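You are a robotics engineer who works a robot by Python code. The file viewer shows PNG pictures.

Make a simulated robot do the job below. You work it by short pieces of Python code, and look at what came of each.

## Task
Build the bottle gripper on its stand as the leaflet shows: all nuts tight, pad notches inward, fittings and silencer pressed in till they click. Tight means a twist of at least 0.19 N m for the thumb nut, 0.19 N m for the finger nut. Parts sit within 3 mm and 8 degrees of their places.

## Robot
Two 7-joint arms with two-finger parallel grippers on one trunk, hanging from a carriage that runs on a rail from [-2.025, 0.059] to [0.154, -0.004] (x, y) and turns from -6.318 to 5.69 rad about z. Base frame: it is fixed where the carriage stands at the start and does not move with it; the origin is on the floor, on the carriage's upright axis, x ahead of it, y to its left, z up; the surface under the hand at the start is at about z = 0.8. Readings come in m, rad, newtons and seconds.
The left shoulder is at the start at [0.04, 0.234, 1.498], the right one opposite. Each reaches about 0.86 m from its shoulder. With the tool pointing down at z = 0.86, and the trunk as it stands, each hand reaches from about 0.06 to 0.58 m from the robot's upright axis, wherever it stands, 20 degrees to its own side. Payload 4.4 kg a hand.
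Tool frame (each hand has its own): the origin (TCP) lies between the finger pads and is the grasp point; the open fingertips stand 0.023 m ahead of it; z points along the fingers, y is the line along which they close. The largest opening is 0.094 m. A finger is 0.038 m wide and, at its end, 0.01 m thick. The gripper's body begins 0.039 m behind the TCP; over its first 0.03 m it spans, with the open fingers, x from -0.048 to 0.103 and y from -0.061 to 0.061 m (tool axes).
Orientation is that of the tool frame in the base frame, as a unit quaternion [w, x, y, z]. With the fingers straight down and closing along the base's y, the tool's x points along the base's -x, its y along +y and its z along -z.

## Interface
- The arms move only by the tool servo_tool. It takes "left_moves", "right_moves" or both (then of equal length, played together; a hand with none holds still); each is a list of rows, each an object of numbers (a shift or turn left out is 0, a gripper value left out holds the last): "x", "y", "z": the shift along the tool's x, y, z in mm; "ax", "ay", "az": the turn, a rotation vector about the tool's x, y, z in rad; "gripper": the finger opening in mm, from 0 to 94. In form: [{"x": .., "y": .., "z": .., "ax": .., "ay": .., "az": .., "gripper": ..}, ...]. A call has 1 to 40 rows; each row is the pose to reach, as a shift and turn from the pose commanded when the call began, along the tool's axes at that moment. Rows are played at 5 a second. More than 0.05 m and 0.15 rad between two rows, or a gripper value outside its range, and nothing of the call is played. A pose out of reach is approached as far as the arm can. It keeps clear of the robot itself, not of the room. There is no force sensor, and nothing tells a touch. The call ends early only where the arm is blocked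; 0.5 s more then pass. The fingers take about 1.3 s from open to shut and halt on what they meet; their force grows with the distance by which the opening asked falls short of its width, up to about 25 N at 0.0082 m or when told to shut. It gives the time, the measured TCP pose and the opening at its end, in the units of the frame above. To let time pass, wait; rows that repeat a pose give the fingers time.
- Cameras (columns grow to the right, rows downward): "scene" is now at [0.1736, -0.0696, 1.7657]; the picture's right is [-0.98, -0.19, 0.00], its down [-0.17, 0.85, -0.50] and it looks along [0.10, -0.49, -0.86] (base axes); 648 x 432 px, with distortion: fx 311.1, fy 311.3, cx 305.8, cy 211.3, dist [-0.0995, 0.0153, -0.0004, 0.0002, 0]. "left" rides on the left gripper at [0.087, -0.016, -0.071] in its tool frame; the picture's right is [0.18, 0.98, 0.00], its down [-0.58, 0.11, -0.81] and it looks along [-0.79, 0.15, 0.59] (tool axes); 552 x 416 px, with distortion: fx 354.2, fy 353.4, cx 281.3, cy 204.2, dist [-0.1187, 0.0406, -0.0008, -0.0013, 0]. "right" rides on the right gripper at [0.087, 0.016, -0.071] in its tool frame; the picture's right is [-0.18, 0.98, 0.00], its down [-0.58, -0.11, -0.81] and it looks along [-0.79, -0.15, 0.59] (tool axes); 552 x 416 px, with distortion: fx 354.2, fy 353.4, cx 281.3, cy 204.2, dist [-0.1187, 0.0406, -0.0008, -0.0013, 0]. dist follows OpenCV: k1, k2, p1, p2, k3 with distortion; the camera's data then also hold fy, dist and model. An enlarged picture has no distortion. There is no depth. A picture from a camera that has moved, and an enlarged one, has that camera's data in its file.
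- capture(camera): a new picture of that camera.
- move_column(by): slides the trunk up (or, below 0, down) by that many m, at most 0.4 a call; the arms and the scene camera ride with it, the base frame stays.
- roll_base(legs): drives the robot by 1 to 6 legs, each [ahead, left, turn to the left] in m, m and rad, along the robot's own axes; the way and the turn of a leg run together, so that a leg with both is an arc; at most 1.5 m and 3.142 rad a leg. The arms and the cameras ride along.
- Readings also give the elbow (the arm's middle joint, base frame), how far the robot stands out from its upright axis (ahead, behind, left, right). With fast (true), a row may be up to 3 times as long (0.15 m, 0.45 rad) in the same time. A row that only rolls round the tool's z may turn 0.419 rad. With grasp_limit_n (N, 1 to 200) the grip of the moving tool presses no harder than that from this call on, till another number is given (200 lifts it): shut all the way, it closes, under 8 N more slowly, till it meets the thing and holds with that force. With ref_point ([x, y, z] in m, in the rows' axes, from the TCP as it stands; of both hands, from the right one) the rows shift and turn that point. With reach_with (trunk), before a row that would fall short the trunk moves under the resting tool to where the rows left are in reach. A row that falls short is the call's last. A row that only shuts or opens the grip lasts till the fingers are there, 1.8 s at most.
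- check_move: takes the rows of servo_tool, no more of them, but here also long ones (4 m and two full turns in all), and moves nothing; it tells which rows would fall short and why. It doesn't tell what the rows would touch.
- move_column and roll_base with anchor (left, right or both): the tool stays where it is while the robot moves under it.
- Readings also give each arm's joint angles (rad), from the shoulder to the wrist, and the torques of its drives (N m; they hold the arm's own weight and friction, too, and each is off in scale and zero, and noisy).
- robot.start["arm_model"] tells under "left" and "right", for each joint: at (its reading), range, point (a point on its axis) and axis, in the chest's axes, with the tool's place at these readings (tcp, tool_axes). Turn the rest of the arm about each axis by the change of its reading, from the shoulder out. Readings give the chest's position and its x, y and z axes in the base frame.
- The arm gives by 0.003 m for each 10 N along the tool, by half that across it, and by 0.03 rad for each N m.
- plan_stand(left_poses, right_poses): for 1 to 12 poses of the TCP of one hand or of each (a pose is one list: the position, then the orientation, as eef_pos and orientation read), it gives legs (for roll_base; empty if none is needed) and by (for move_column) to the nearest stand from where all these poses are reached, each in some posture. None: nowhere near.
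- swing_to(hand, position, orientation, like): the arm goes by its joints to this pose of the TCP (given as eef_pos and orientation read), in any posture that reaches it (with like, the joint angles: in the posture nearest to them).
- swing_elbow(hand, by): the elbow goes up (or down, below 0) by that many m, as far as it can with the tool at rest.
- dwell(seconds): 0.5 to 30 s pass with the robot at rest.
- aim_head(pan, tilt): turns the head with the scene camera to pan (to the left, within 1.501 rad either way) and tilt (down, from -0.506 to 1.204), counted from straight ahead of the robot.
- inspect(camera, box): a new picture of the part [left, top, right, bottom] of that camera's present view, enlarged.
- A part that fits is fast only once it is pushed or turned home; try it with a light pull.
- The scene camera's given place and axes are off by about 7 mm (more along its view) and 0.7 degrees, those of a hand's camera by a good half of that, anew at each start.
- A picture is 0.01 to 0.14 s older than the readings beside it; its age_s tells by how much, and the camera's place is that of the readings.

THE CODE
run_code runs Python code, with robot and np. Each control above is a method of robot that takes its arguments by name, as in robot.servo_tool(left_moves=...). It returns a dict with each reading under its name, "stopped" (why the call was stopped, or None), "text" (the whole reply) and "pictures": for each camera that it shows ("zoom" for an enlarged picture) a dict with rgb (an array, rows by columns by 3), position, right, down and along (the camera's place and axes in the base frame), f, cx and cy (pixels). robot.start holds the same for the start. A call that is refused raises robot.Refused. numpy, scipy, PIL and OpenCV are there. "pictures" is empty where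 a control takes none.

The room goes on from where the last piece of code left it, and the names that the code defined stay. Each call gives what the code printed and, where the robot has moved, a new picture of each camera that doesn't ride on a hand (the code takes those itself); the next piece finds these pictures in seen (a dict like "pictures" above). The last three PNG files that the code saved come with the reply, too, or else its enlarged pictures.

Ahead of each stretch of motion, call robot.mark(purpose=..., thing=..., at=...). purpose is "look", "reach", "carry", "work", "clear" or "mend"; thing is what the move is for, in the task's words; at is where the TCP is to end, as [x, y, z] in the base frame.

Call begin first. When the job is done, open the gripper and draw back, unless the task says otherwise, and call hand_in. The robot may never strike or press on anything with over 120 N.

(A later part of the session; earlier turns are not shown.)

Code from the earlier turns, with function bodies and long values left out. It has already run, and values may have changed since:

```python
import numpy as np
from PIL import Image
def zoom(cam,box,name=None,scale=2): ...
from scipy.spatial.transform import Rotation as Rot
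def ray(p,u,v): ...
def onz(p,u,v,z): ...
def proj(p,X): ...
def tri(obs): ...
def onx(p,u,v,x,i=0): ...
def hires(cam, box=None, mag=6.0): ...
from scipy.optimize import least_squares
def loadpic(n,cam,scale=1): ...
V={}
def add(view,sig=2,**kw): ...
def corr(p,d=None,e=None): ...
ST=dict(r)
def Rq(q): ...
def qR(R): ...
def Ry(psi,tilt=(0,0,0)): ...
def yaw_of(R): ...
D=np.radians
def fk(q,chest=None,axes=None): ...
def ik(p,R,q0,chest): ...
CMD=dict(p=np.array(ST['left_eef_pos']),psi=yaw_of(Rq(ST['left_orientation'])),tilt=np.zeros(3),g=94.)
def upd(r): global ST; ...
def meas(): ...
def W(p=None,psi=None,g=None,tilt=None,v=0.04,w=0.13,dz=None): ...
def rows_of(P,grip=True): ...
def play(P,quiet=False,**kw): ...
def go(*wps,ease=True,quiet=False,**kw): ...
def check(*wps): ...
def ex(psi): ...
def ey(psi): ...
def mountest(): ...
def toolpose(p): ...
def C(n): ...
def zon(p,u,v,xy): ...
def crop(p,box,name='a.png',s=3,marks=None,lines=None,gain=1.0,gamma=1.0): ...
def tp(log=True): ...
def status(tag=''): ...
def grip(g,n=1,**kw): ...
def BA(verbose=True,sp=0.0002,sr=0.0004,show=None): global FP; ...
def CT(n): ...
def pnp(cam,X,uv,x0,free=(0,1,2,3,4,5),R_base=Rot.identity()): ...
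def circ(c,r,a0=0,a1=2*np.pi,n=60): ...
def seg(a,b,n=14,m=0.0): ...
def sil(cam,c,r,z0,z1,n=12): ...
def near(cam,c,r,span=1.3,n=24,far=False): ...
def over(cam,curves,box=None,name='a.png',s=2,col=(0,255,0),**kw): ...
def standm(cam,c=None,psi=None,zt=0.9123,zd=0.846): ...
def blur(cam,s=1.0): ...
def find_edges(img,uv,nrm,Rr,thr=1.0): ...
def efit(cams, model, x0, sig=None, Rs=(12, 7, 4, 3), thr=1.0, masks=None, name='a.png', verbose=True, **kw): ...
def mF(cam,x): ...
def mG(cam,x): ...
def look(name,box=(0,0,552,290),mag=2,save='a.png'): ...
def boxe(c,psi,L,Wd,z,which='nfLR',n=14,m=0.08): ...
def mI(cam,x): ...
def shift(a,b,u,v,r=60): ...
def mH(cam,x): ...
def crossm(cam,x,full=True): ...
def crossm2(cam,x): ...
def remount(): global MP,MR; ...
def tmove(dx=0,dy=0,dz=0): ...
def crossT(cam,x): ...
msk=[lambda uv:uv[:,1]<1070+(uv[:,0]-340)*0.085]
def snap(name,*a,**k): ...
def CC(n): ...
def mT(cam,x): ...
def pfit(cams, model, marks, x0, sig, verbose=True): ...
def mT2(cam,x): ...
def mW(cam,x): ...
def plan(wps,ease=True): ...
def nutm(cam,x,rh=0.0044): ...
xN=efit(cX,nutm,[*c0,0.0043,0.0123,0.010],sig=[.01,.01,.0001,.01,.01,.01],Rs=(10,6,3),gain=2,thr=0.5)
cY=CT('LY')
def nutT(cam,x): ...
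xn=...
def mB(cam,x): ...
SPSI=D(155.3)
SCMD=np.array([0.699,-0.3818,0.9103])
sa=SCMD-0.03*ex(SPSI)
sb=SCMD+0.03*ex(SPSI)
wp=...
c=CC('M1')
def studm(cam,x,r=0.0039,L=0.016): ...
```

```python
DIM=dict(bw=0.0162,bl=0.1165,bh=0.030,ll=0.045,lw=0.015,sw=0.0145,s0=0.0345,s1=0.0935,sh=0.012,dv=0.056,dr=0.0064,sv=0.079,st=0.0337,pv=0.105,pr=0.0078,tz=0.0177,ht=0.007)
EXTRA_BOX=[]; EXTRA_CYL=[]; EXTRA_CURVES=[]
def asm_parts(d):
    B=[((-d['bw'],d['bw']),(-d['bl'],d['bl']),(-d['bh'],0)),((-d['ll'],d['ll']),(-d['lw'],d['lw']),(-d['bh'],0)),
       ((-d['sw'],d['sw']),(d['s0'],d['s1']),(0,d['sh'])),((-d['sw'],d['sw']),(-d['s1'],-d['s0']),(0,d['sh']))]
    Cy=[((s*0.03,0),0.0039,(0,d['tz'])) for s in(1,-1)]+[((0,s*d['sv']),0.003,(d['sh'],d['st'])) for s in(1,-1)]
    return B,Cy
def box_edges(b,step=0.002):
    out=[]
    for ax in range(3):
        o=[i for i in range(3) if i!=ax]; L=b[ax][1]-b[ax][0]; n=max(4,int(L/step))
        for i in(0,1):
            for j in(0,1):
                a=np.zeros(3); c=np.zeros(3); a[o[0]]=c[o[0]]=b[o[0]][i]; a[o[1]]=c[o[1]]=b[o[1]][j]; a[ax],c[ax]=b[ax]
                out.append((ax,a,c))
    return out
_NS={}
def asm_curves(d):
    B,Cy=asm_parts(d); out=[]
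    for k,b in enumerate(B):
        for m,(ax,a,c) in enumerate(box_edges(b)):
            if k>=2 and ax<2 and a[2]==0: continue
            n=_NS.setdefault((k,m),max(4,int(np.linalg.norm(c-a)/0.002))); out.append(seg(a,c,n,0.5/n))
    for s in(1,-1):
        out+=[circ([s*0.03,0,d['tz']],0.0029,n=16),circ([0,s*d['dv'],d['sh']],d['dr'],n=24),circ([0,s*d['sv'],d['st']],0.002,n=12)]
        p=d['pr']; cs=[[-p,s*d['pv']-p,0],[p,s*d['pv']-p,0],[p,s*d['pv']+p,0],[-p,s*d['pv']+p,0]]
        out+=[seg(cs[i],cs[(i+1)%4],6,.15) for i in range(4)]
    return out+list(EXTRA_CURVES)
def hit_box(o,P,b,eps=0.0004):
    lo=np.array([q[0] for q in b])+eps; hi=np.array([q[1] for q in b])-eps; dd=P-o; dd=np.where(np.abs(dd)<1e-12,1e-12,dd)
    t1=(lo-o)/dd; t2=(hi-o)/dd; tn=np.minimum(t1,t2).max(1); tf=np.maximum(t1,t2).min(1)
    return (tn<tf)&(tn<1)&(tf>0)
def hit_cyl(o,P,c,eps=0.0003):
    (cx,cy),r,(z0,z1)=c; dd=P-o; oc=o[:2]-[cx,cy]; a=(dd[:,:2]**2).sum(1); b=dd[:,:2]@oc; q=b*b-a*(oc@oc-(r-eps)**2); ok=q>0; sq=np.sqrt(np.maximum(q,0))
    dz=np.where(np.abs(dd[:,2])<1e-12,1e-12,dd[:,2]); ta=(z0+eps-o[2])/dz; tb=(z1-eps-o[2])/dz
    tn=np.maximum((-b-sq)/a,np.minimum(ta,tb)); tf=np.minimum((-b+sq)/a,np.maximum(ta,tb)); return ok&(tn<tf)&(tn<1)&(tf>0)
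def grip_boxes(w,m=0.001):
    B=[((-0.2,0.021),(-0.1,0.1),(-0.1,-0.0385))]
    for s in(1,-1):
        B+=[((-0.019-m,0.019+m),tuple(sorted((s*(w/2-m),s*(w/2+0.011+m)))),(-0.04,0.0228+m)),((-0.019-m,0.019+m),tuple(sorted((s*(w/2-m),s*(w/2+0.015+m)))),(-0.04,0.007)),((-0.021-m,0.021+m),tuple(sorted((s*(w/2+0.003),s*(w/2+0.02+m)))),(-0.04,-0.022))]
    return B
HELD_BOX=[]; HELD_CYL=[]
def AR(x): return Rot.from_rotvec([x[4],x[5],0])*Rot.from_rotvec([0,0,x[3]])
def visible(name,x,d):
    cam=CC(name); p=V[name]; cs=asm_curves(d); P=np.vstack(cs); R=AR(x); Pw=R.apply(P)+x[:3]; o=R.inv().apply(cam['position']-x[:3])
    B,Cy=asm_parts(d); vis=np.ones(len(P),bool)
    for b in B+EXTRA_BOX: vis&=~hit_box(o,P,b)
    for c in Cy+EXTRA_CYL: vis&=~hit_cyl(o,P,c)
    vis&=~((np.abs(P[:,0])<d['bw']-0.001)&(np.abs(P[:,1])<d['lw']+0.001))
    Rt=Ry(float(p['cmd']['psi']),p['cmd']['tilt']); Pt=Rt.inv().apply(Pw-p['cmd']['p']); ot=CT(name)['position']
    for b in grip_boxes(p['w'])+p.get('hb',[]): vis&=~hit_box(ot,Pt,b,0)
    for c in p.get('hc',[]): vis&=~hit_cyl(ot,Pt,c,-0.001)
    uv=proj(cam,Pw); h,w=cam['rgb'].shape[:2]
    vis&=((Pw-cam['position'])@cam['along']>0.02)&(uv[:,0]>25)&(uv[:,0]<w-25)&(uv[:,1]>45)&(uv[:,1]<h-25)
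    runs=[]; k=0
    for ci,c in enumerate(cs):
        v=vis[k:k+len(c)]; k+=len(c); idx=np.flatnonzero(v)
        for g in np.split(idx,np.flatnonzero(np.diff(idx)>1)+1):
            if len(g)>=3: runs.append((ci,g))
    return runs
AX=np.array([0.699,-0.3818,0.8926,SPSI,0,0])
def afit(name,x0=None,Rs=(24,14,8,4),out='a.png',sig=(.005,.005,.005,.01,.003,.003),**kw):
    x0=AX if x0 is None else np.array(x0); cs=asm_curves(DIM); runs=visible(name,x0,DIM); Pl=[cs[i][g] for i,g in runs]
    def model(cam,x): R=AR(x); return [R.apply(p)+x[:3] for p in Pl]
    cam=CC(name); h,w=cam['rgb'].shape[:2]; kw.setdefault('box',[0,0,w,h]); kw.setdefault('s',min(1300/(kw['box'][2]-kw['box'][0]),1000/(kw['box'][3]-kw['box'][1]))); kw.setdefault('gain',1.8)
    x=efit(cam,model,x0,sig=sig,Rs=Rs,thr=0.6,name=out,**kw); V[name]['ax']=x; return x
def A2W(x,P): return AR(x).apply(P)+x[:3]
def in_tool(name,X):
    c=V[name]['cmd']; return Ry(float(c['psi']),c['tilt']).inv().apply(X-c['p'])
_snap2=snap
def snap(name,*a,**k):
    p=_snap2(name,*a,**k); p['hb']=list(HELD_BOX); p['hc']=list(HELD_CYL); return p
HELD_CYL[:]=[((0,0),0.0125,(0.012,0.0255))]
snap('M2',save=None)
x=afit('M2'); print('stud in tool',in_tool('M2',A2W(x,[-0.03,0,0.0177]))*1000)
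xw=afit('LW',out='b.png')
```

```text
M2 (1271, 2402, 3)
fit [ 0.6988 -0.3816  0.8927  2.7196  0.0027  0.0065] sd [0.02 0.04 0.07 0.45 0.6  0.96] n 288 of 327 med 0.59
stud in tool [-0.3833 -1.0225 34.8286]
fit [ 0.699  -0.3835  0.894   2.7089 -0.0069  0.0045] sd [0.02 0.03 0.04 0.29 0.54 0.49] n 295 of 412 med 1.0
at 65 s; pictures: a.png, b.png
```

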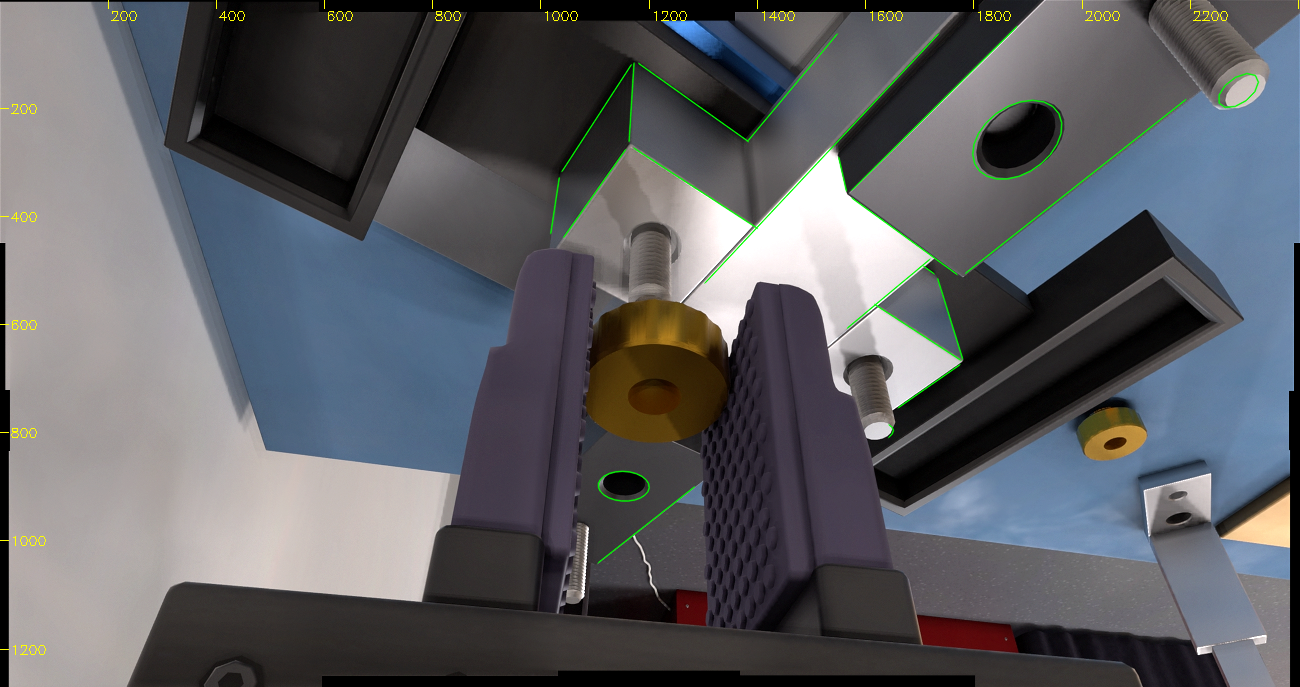

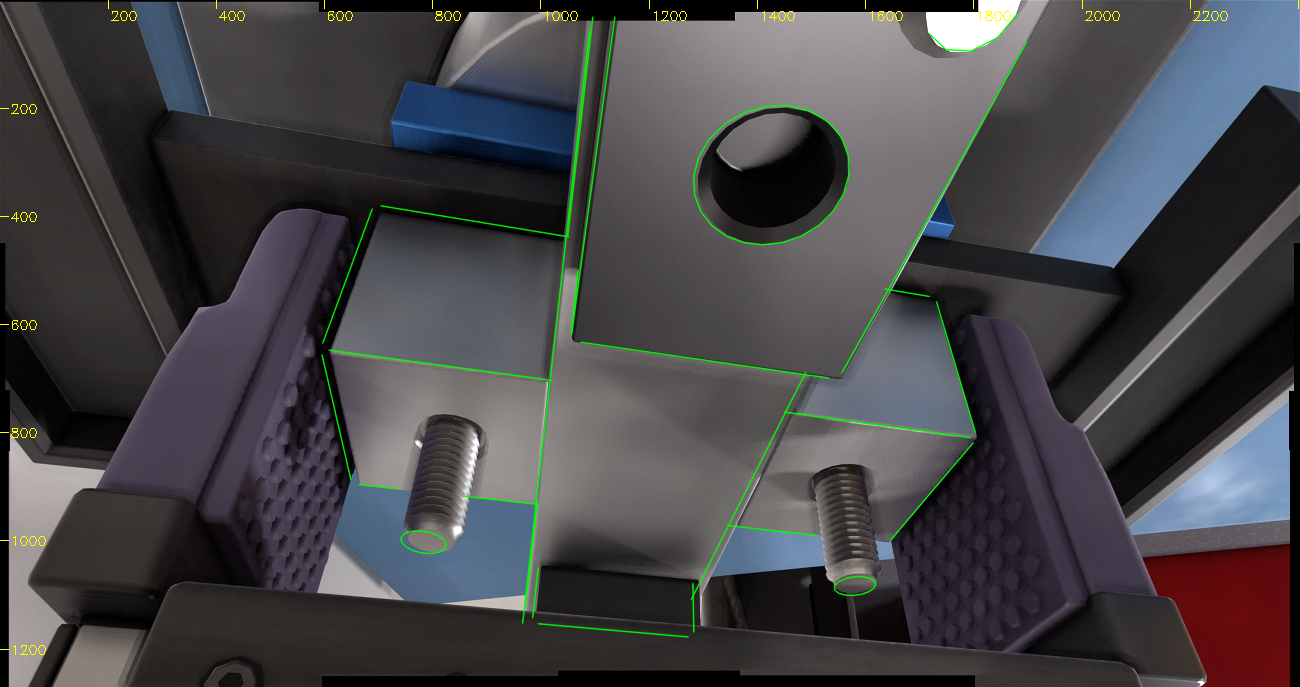

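```python
for n in('LA','LB','LP','LQ','LR'):
    t,Rt=toolpose(V[n]); V[n]['cmd']=dict(p=t,psi=yaw_of(Rt),tilt=np.zeros(3)); V[n].setdefault('w',0.094)
def joint(names,X0,keys,Rs=(14,8,5,3),nostud=(),sigd=0.002):
    X=np.array(X0,float); dv=np.array([DIM[k] for k in keys]); d0=dv.copy(); cams=[CC(n) for n in names]
    runs=[visible(n,x,DIM) for n,x in zip(names,X)]
    cs=asm_curves(DIM); ids=[i for i,c in enumerate(cs) if abs(abs(c[:,0].mean())-0.03)<0.001 and abs(c[0,2]-DIM['tz'])<1e-9 and np.ptp(c[:,2])<1e-9]
    def mod(i,x,cs):
        R=AR(x); out=[]
        for ci,g in runs[i]:
            if ci in ids and names[i] in nostud:
                P=cs[ci][g].copy(); c0=np.array([np.sign(P[0,0])*0.03,0,0]); P[:,2]=0; P=c0+(P-c0)*0.0056/0.0029
            else: P=cs[ci][g]
            out.append(R.apply(P)+x[:3])
        return out
    for Rr in Rs:
        cs=asm_curves({**DIM,**dict(zip(keys,dv))}); data=[]
        for i,cam in enumerate(cams):
            pc=[proj(cam,c) for c in mod(i,X[i],cs)]; uv=np.vstack(pc); t=np.vstack([np.gradient(c,axis=0) for c in pc]); t/=np.linalg.norm(t,axis=1)[:,None]+1e-12; nr=np.stack([t[:,1],-t[:,0]],1)
            e,ok=find_edges(blur(cam),uv,nr,Rr,0.6); data.append((e,nr,ok))
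        def f(y):
            cs=asm_curves({**DIM,**dict(zip(keys,y[:len(keys)]))}); Y=y[len(keys):].reshape(-1,6); res=[(y[:len(keys)]-d0)/sigd,(Y[:,4:]/0.002).ravel()]
            for i,(cam,(e,nr,ok)) in enumerate(zip(cams,data)): res.append((((proj(cam,np.vstack(mod(i,Y[i],cs)))-e)*nr).sum(1))[ok])
            return np.concatenate(res)
        s=least_squares(f,np.concatenate([dv,X.ravel()]),loss='cauchy',f_scale=max(1,Rr/5),x_scale=0.001,max_nfev=15); dv=s.x[:len(keys)]; X=s.x[len(keys):].reshape(-1,6)
    print({k:round(v*1000,2) for k,v in zip(keys,dv)},np.median(np.abs(s.fun))); print(X)
    return dict(zip(keys,dv)),X
nm=['LA','LB','LP','LQ','LW','M2']; xb=[0.043,-0.5215,0.837,D(108.45),0,0]
X0=[xb,xb,[0.0447,-0.5215,0.8365,D(108.45),0,0],[*V['LQ']['cmd']['p']+[0.0007,0.0005,-0.027],D(108.45),0,0],[0.6987,-0.382,0.8926,SPSI,0,0],V['M2']['ax']]
dd,X=joint(nm,X0,['bw','bl','bh','ll','lw','sw','s0','s1','sh','dv','dr','sv','st','pv','pr','tz'],nostud=nm[:4])
DIM.update(dd)
x=afit('M2',X[5],Rs=(6,3),out=None); print('stud in tool',in_tool('M2',A2W(x,[-0.03,0,DIM['tz']]))*1000)
xw=afit('LW',X[4],Rs=(6,3),out='b.png'); afit('LB',X[1],Rs=(6,3),box=[700,480,1800,1000]);
```

```text
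{'bw': np.float64(16.93), 'bl': np.float64(116.02), 'bh': np.float64(29.96), 'll': np.float64(44.88), 'lw': np.float64(14.73), 'sw': np.float64(14.87), 's0': np.float64(34.28), 's1': np.float64(94.02), 'sh': np.float64(11.88), 'dv': np.float64(56.09), 'dr': np.float64(6.32), 'sv': np.float64(79.21), 'st': np.float64(33.86), 'pv': np.float64(104.74), 'pr': np.float64(7.48), 'tz': np.float64(17.38)} 0.4568294987206593
[[ 0.0425 -0.5217  0.8375  1.8946  0.01    0.0042]
 [ 0.0436 -0.5204  0.8374  1.8954  0.0092  0.0032]
 [ 0.0438 -0.521   0.8371  1.8945  0.0021  0.0011]
 [ 0.0435 -0.5198  0.837   1.8935  0.0013  0.0006]
 [ 0.6987 -0.3826  0.8935  2.7141  0.0002  0.0018]
 [ 0.6987 -0.3819  0.8928  2.717  -0.0015  0.0007]]
fit [ 0.6987 -0.3819  0.8928  2.717  -0.0016  0.0009] sd [0.03 0.04 0.05 0.57 0.61 0.86] n 309 of 326 med 0.68
stud in tool [-0.113  -0.7825 34.8552]
fit [ 0.6987 -0.3826  0.8935  2.7142  0.0002  0.0016] sd [0.01 0.02 0.02 0.24 0.42 0.46] n 351 of 407 med 0.58
fit [ 0.0436 -0.5204  0.8373  1.8954  0.0112  0.0039] sd [0.02 0.08 0.08 0.68 1.11 0.8 ] n 714 of 750 med 0.35
at 65 s; pictures: b.png, a.png
```

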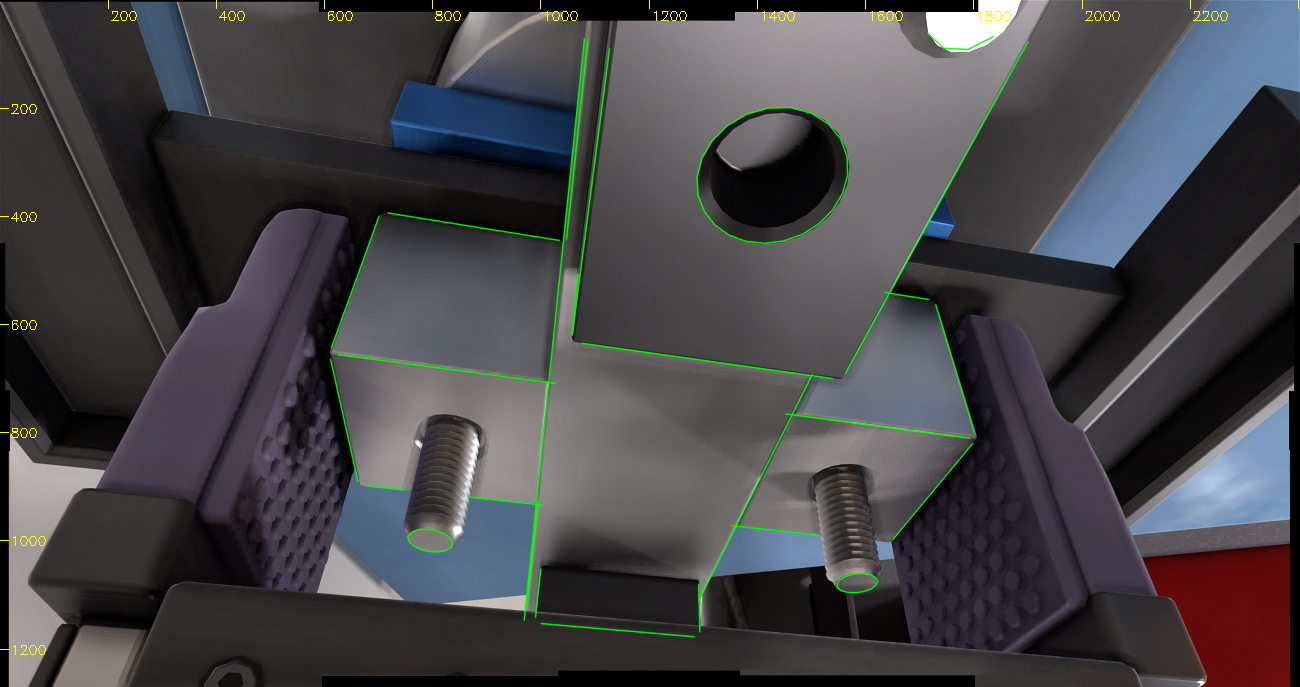

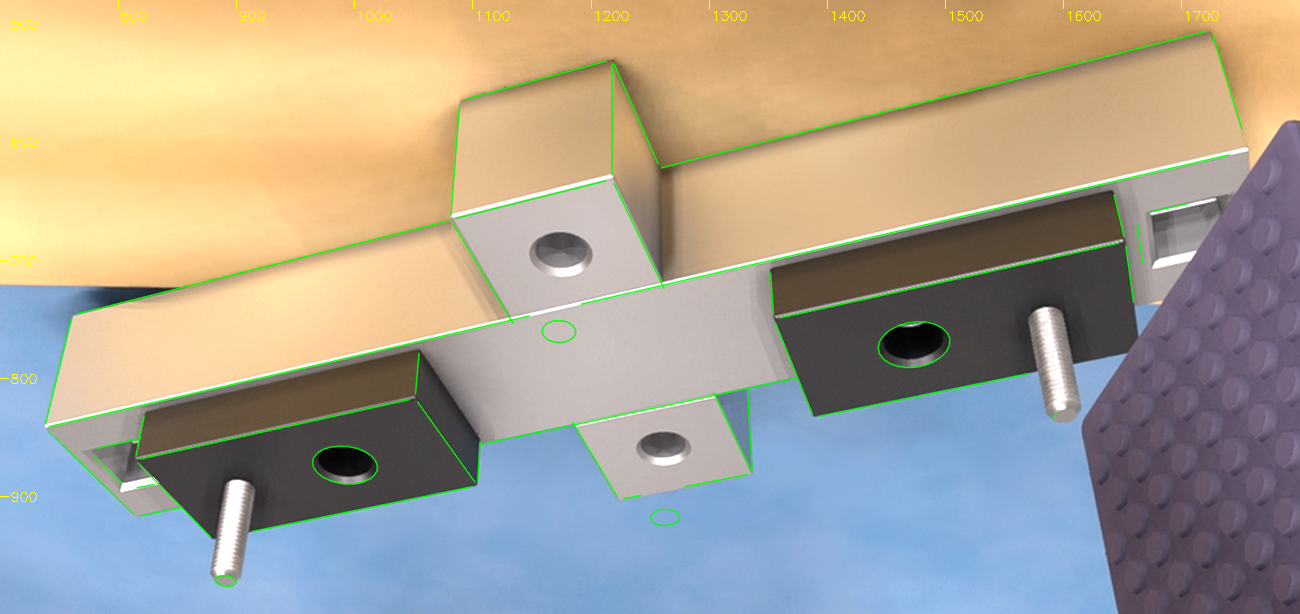

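```python
AX=np.array([0.6987,-0.3819,0.8928,2.715,0,0])
robot.mark(purpose='work',thing='thumb nut',at=[float(sa[0]),float(sa[1]),0.92])
go(W(tmove(-0.0002,-0.0008,0.006),v=0.006),W(tmove(-0.0002,-0.0008,0.013),v=0.003))
def nutfit(name,x0,out=None,k=1.007,**kw):
    return efit(CT(name),nutT,[*x0[:3],0,0,k],sig=[.01,.01,.003,.02,.02,1e-6],Rs=(16,8,4,3),thr=0.5,name=out,gain=2,**kw)
snap('M3',save=None); x=afit('M3',Rs=(12,6,3)); print('stud in tool',in_tool('M3',A2W(x,[-0.03,0,DIM['tz']]))*1000)
nutfit('M2',[0,0,0.013]); nutfit('M3',[0,0,0.013],'b.png',box=[900,350,1550,900],s=1.6);
```

```text
t=67.0 pos=[ 0.7248 -0.3962  0.9325] err_mm=[-1.24 -2.06  0.46] psi=270.0 dpsi=-0.12 tilt=[-0.0012  0.0021] w=0.0238
   q=[-0.182, 0.559, 0.672, 1.536, 0.555, -1.724, 2.749] tau=[5.42, 23.06, 6.76, 7.72, -0.21, 0.02, -0.06] stop=None
M3 (1271, 2402, 3)
fit [ 0.6979 -0.3822  0.8942  2.7178  0.     -0.0035] sd [0.02 0.04 0.04 0.61 0.69 0.78] n 289 of 313 med 0.65
stud in tool [ 0.3738  0.9056 20.2849]
fit [-0.0001 -0.      0.0133  0.0054  0.0122  1.007 ] sd [0.2  0.05 0.2  5.94 4.36 0.  ] n 78 of 78 med 0.22
fit [-0.0001 -0.      0.0132  0.0104  0.0107  1.007 ] sd [0.21 0.05 0.21 6.56 4.58 0.  ] n 78 of 78 med 0.29
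at 67 s; pictures: scene, a.png, b.png
```

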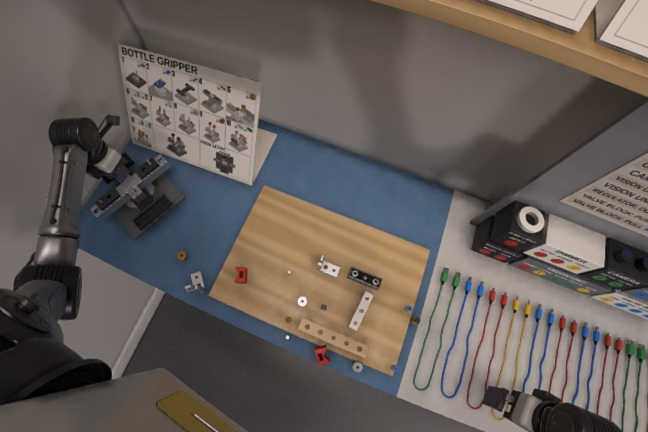

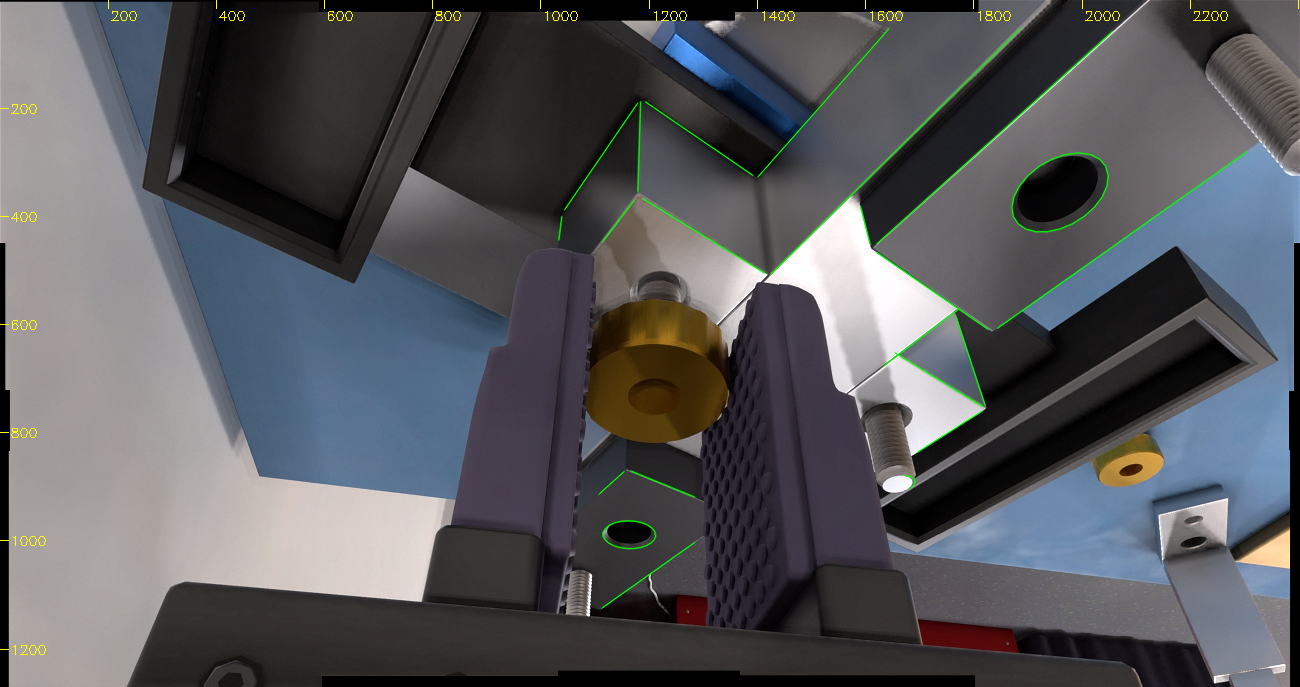

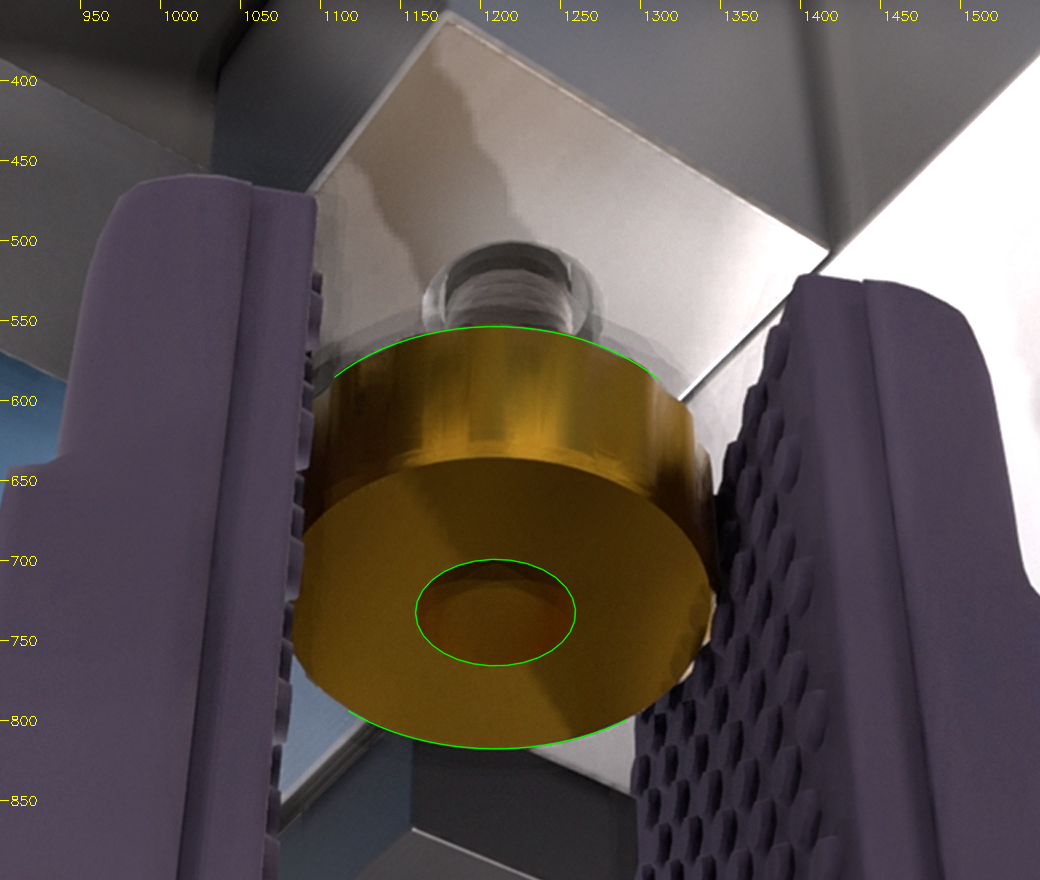

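```python
def obs(name,stud=-0.03,nut0=(0,0,0.013),show=True,k=1.007):
    snap(name,save=None); x=afit(name,Rs=(16,8,5,3),out='a.png' if show else None,verbose=False); s=in_tool(name,A2W(x,[stud,0,0]))
    n=nutfit(name,nut0,None,k=k,verbose=False)
    print(name,'lug top/stud axis in tool',(s*1000).round(2),'nut top',(n[:3]*1000).round(2),'nut top above lug',round((s[2]-n[2])*1000,2),'asm z',x[2].round(4),'asm yaw',np.degrees(x[3]).round(2),'tilt',x[4:].round(4)); return s,n
go(W(tmove(0.0002,0.0005,0.005),v=0.0025))
obs('M4');
```

```text
t=68.0 pos=[ 0.7248 -0.395   0.9263] err_mm=[-0.75 -0.66 -0.74] psi=270.0 dpsi=-0.09 tilt=[-0.001   0.0017] w=0.0238
   q=[-0.178, 0.553, 0.667, 1.524, 0.55, -1.712, 2.745] tau=[6.19, 23.01, 6.31, 7.97, -0.28, 0.07, -0.07] stop=None
M4 (1271, 2402, 3)
M4 lug top/stud axis in tool [ 0.27  0.24 32.33] nut top [-0.01 -0.05 13.37] nut top above lug 18.95 asm z 0.8946 asm yaw 155.64 tilt [-0.0001 -0.0037]
at 68 s; pictures: scene, a.png
```

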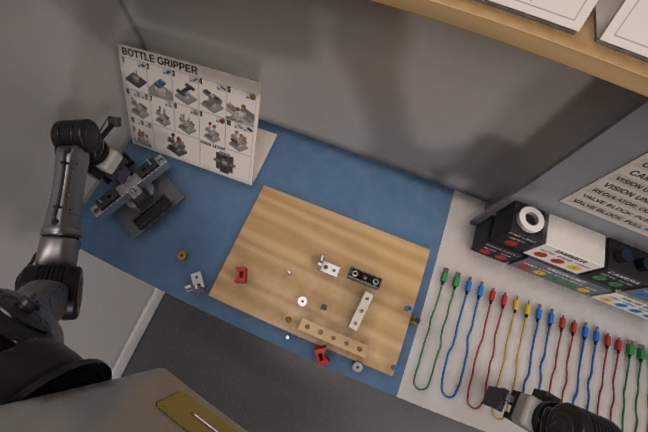

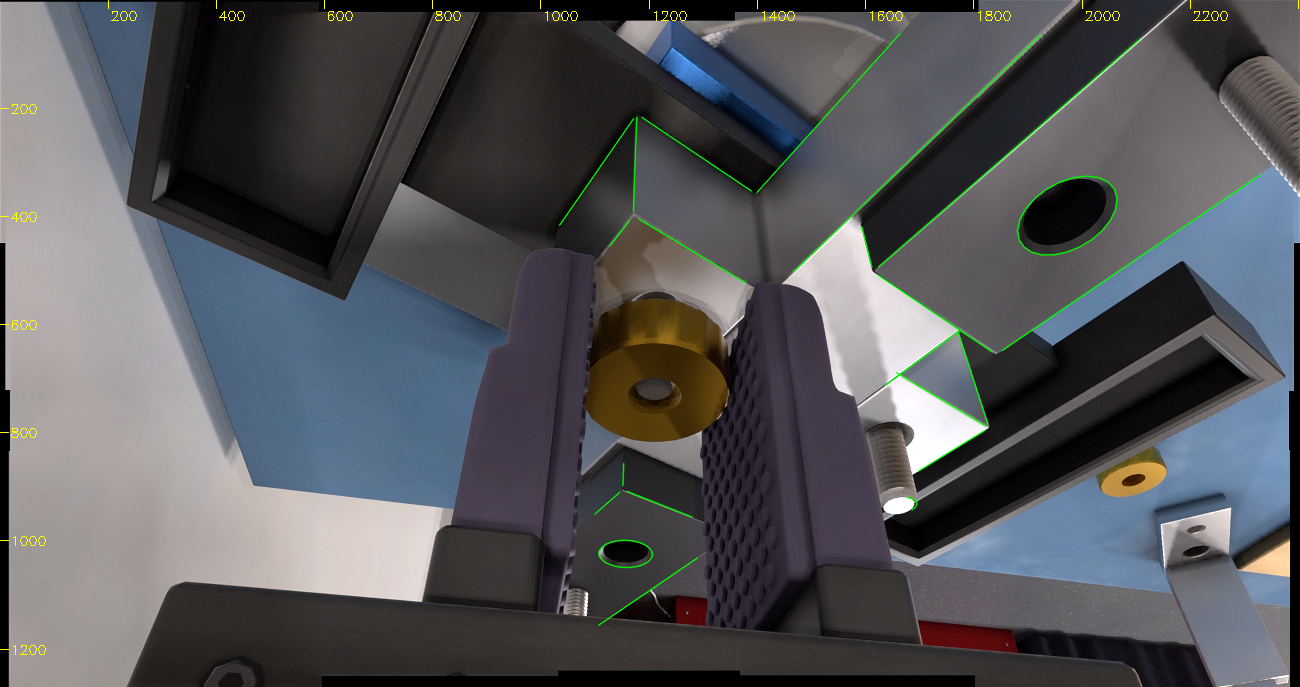

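```python
go(W(tmove(0.0001,0.0001,0.0045),v=0.0023))
obs('M5');
```

```text
t=68.5 pos=[ 0.7247 -0.395   0.9263] err_mm=[-0.74 -0.53  3.76] psi=270.0 dpsi=-0.12 tilt=[-0.0021  0.0009] w=0.0238
   q=[-0.18, 0.552, 0.667, 1.525, 0.548, -1.712, 2.745] tau=[3.56, 18.27, 4.71, 4.61, -0.4, 0.59, -0.12] stop=None
M5 (1271, 2402, 3)
M5 lug top/stud axis in tool [ 0.27  0.24 32.27] nut top [ 0.   -0.06 13.36] nut top above lug 18.9 asm z 0.8902 asm yaw 155.69 tilt [ 0.0006 -0.0031]
at 69 s; pictures: scene, a.png
```

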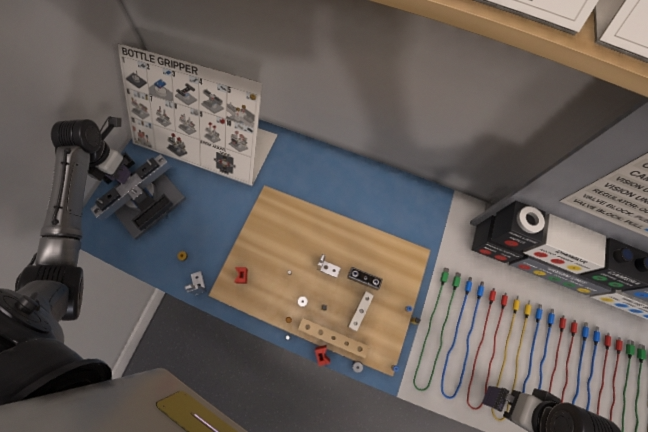

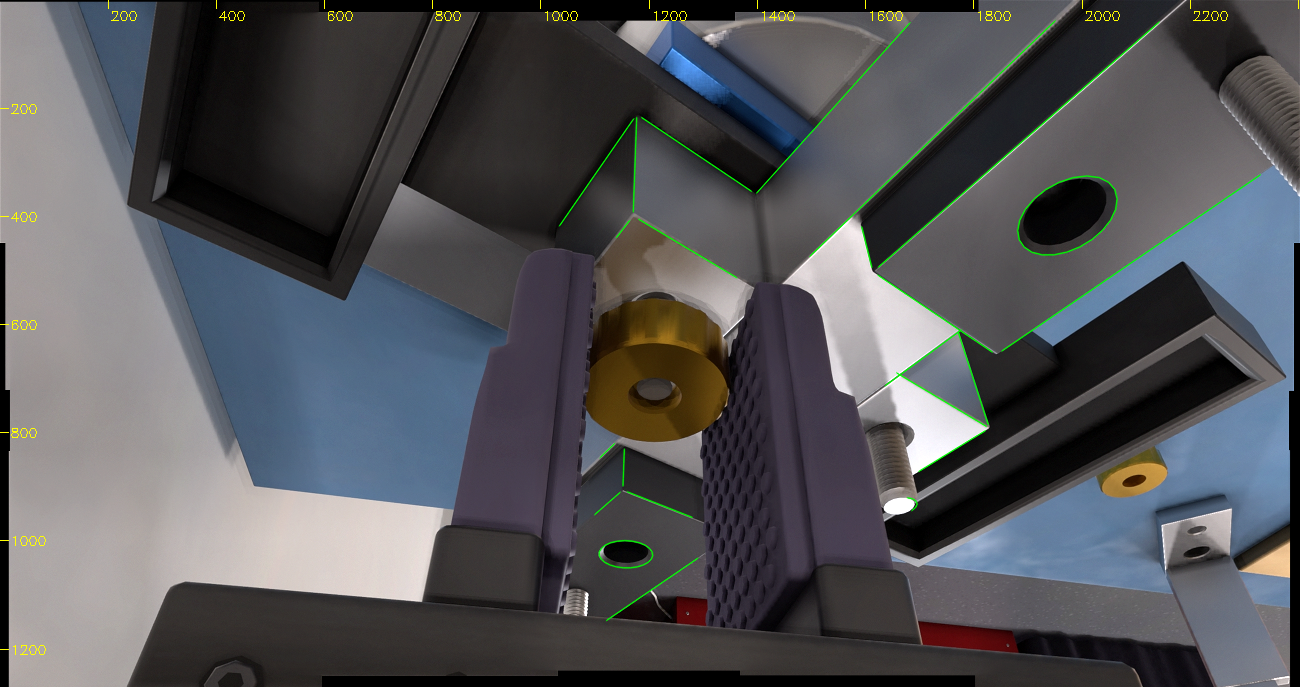

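```python
go(W(CMD['p']+[0,0,0.0015],D(180),w=0.14))
obs('M6');
```

```text
t=71.4 pos=[ 0.7261 -0.3962  0.9257] err_mm=[ 0.66 -1.79  1.72] psi=180.0 dpsi=0.09 tilt=[-0.0011 -0.0013] w=0.0222
   q=[-0.386, 0.819, 0.421, 1.524, 0.885, -1.473, 1.449] tau=[3.25, 23.48, 8.39, 4.79, -0.17, 0.17, -0.02] stop=None
M6 (1271, 2402, 3)
M6 lug top/stud axis in tool [-0.08 -0.39 31.01] nut top [-0.16 -0.13 12.25] nut top above lug 18.76 asm z 0.8929 asm yaw 155.19 tilt [-0.0022 -0.0021]
at 71 s; pictures: scene, a.png
```

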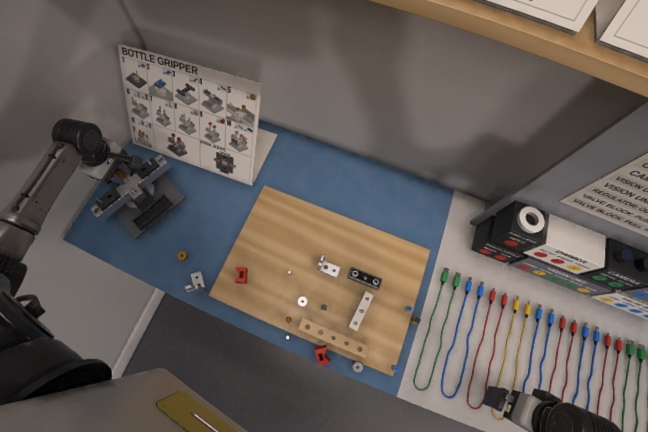

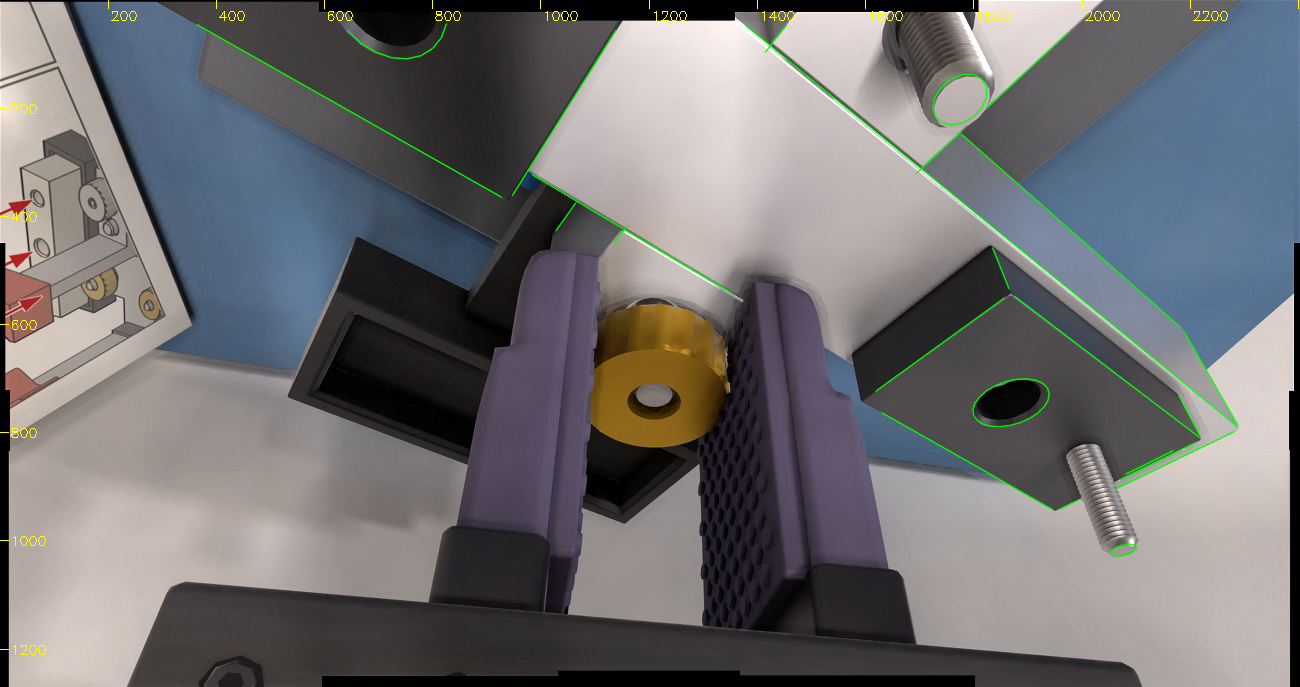

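```python
def turn(psi,w=0.33,**kw): return go(W(psi=psi,w=w),**kw)
check(W(psi=D(-65),w=0.14))
turn(D(60)); obs('M7',nut0=(0,0,0.0122),show=False)
turn(D(-60)); obs('M8',nut0=(0,0,0.0122));
Image.fromarray(np.hstack([crop(n,[1050,480,1400,850],None,1.2,gain=2) for n in('M5','M6','M7','M8')])).save('b.png')
```

```text
32 every row is in reach
 t=73.2 pos=[ 0.7249 -0.3952  0.924 ] err_mm=[-0.53 -0.73  0.02] psi=60.0 dpsi=0.08 tilt=[ 0.     -0.0003] w=0.0222
   q=[-0.548, 1.115, 0.182, 1.52, 1.173, -1.168, -0.461] tau=[4.49, 24.5, 9.22, 3.36, -0.11, -0.08, -0.06] stop=None
M7 (1271, 2402, 3)
M7 lug top/stud axis in tool [-0.85 -0.04 30.59] nut top [-0.26 -0.12 12.32] nut top above lug 18.27 asm z 0.8934 asm yaw 155.16 tilt [ 0.0019 -0.0002]
 t=75.2 pos=[ 0.7263 -0.3949  0.9246] err_mm=[ 0.84 -0.46  0.58] psi=-60.0 dpsi=-0.01 tilt=[-0.0002  0.0011] w=0.0222
   q=[-0.586, 1.318, -0.024, 1.517, 1.353, -0.948, -2.482] tau=[5.65, 23.97, 8.2, 0.04, -0.08, 0.29, -0.1] stop=None
M8 (1271, 2402, 3)
M8 lug top/stud axis in tool [-0.35  0.34 30.16] nut top [-0.33 -0.08 12.38] nut top above lug 17.78 asm z 0.8937 asm yaw 155.45 tilt [-0.001 -0.003]
at 75 s; pictures: scene, a.png, b.png
```

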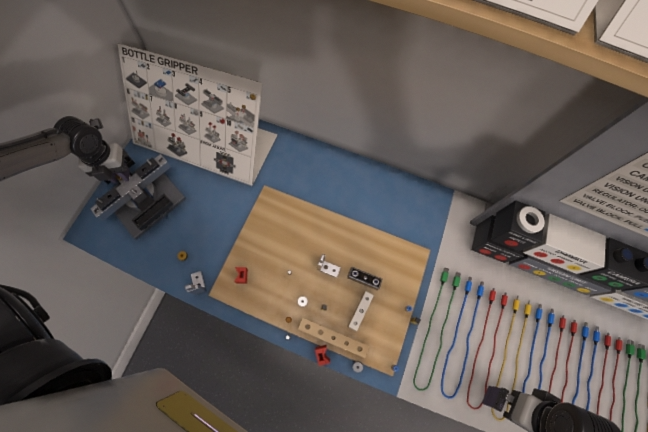

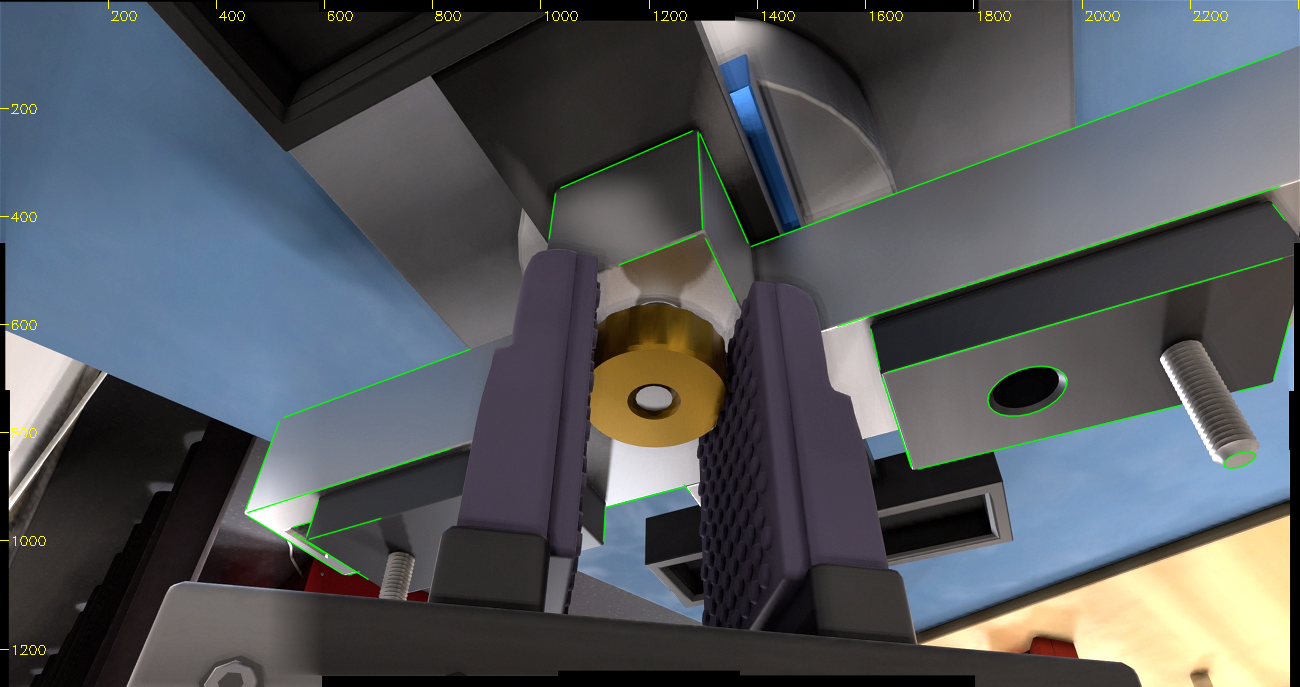

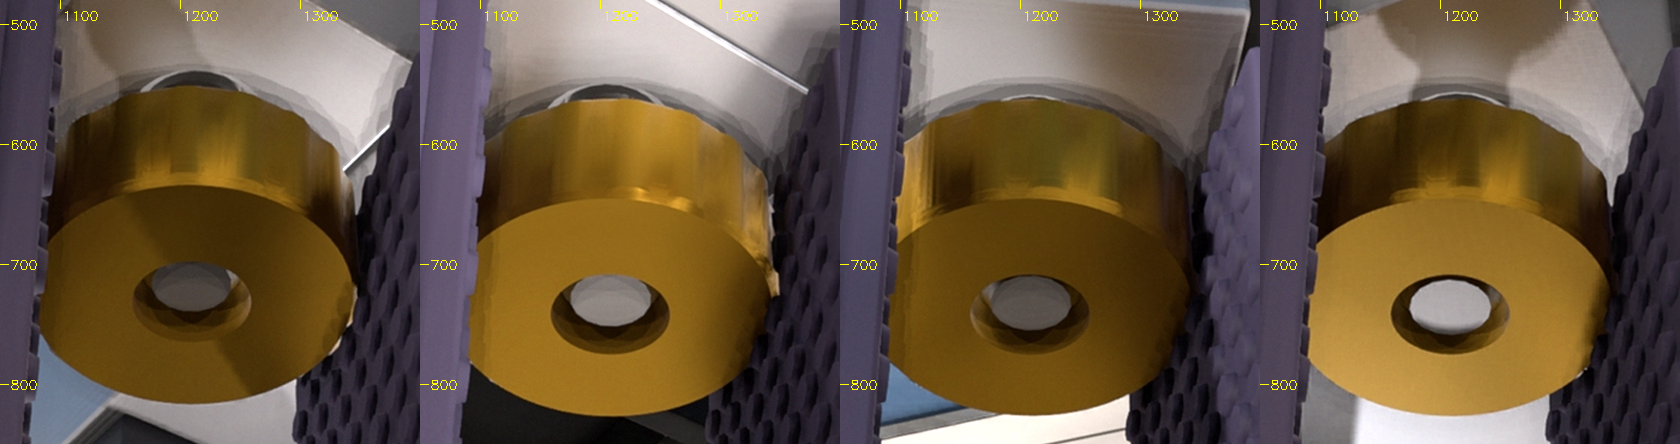

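```python
def rollrows(psi,w=0.40):
    d=psi-CMD['psi']; Lt=abs(d)/w; N=int(np.ceil(Lt+1.0)); st=np.ones(N)
    if N>3: st[0]=0.6; st[-1]=0.4
    s=np.cumsum(st)/st.sum()
    return np.array([np.concatenate([CMD['p'],[CMD['psi']+d*k],CMD['tilt'],[CMD['g']]]) for k in s])
def roll(psi,w=0.40,quiet=False): return play(rollrows(psi,w),quiet)
def brief(): print(f"  t={ST['time_s']} psi={np.degrees(CMD['psi']):.0f} w={ST['left_gripper_width']} q7={ST['left_joint angles'][6]} tau7={ST['left_joint torques'][6]} tau={ST['left_joint torques'][:4]}")
def gq(g,**kw):
    r=robot.servo_tool(left_moves=[dict(gripper=float(g))],**kw); upd(r); CMD['g']=float(g)
def regrip(psi,dz,gopen=32,lim=15):
    gq(gopen)
    go(W(dz=-dz),quiet=True) if dz else None
    roll(psi,quiet=True); gq(0,grasp_limit_n=lim); brief()
check(W(psi=D(-85),w=0.14))
roll(D(-85),0.25,quiet=True); brief()
gq(32); check(W(psi=D(275),w=0.14))
```

```text
5 every row is in reach
  t=76.1 psi=-85 w=0.0222 q7=-2.908 tau7=-0.09 tau=[6.97, 25.28, 8.74, 0.51]
47 left hand would fall short: row 21, 22, 23, 24, 25, 26, 27, 28, 29, 30, 31, 32, 33, 34, 35, 36, 37, 38 (row 21: joint 7 at its end (1 is at the shoulder); short by 0.0 m and 2.775 rad; another posture of the arm reaches the last pose; with reach_with the robot looks for a place from which the rows are in reach)
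at 77 s; pictures: scene
```

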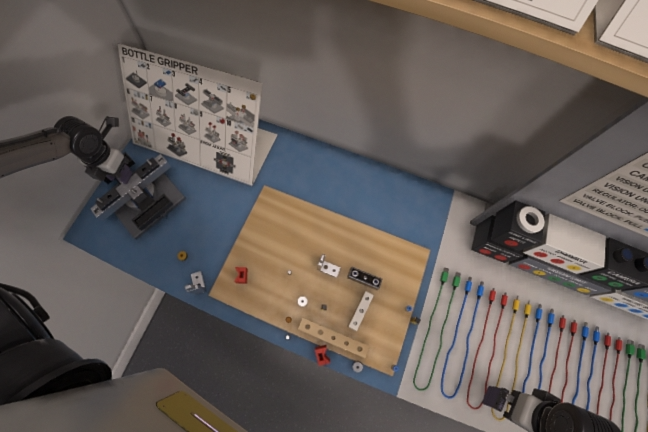

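```python
def rows_of(P,grip=True):
    Rc=Ry(CMD['psi'],CMD['tilt']); rows=[]; prev=np.zeros(3)
    for k in P:
        sh=Rc.inv().apply(k[:3]-CMD['p'])*1000; rv=(Rc.inv()*Ry(k[3],k[4:7])).as_rotvec()
        if not k[4:7].any() and not np.any(CMD['tilt']): rv=np.array([0,0,-(k[3]-CMD['psi'])])
        else:
            a=np.linalg.norm(rv)
            if a>1e-6: rv=min((rv/a*(a+2*np.pi*m) for m in(-1,0,1)),key=lambda c:np.linalg.norm(c-prev))
        prev=rv; sh=np.where(np.abs(sh)<1e-9,0,sh)
        row=dict(x=float(sh[0]),y=float(sh[1]),z=float(sh[2]),ax=float(rv[0]),ay=float(rv[1]),az=float(rv[2]))
        if grip: row['gripper']=float(np.clip(k[7],0,94))
        rows.append(row)
    return rows
print(robot.check_move(left_moves=rows_of(rollrows(D(275)),False))['text'],ST['left_gripper_width'])
```

```text
every row is in reach 0.0323
at 77 s; pictures: scene
```

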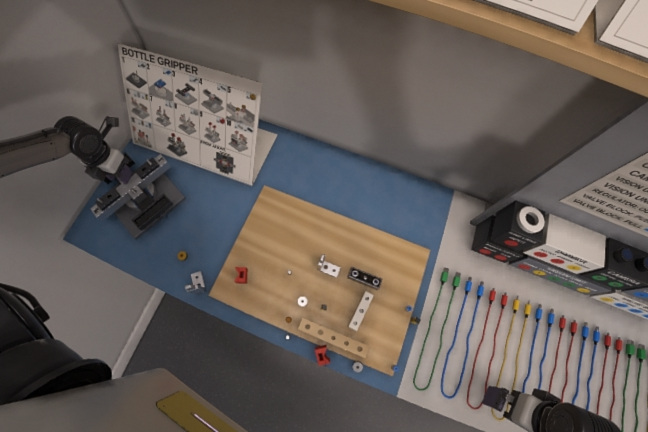

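```python
def rollz(psi,dz,w=0.40):
    P=rollrows(psi,w); fr=(P[:,3]-CMD['psi'])/(psi-CMD['psi']); P[:,2]-=dz*fr
    try: return play(P,True)
    except robot.Refused as e:
        print('refused',e); roll(psi,w,True); 
rollz(D(275),0.0); brief()
obs('M9',nut0=(0,0,0.0122),show=False)
gq(0,grasp_limit_n=15); brief()
rollz(D(-85),0.00125); brief()
obs('M10',nut0=(0,0,0.0122));
```

```text
t=80.7 psi=275 w=0.0323 q7=2.831 tau7=-0.11 tau=[6.48, 22.01, 5.6, 8.22]
M9 (1271, 2402, 3)
M9 lug top/stud axis in tool [ 0.55 -0.06 30.43] nut top [-0.25  0.92 12.31] nut top above lug 18.11 asm z 0.8942 asm yaw 156.07 tilt [0.0086 0.0192]
  t=81.7 psi=275 w=0.0225 q7=2.831 tau7=0.0 tau=[6.49, 21.91, 5.95, 8.21]
  t=85.5 psi=-85 w=0.0224 q7=-2.908 tau7=-0.07 tau=[6.8, 24.94, 8.6, 0.44]
M10 (1271, 2402, 3)
M10 lug top/stud axis in tool [-0.25  0.35 28.55] nut top [-0.29 -0.1  11.95] nut top above lug 16.6 asm z 0.8942 asm yaw 155.69 tilt [-0.0014 -0.0006]
at 85 s; pictures: scene, a.png
```

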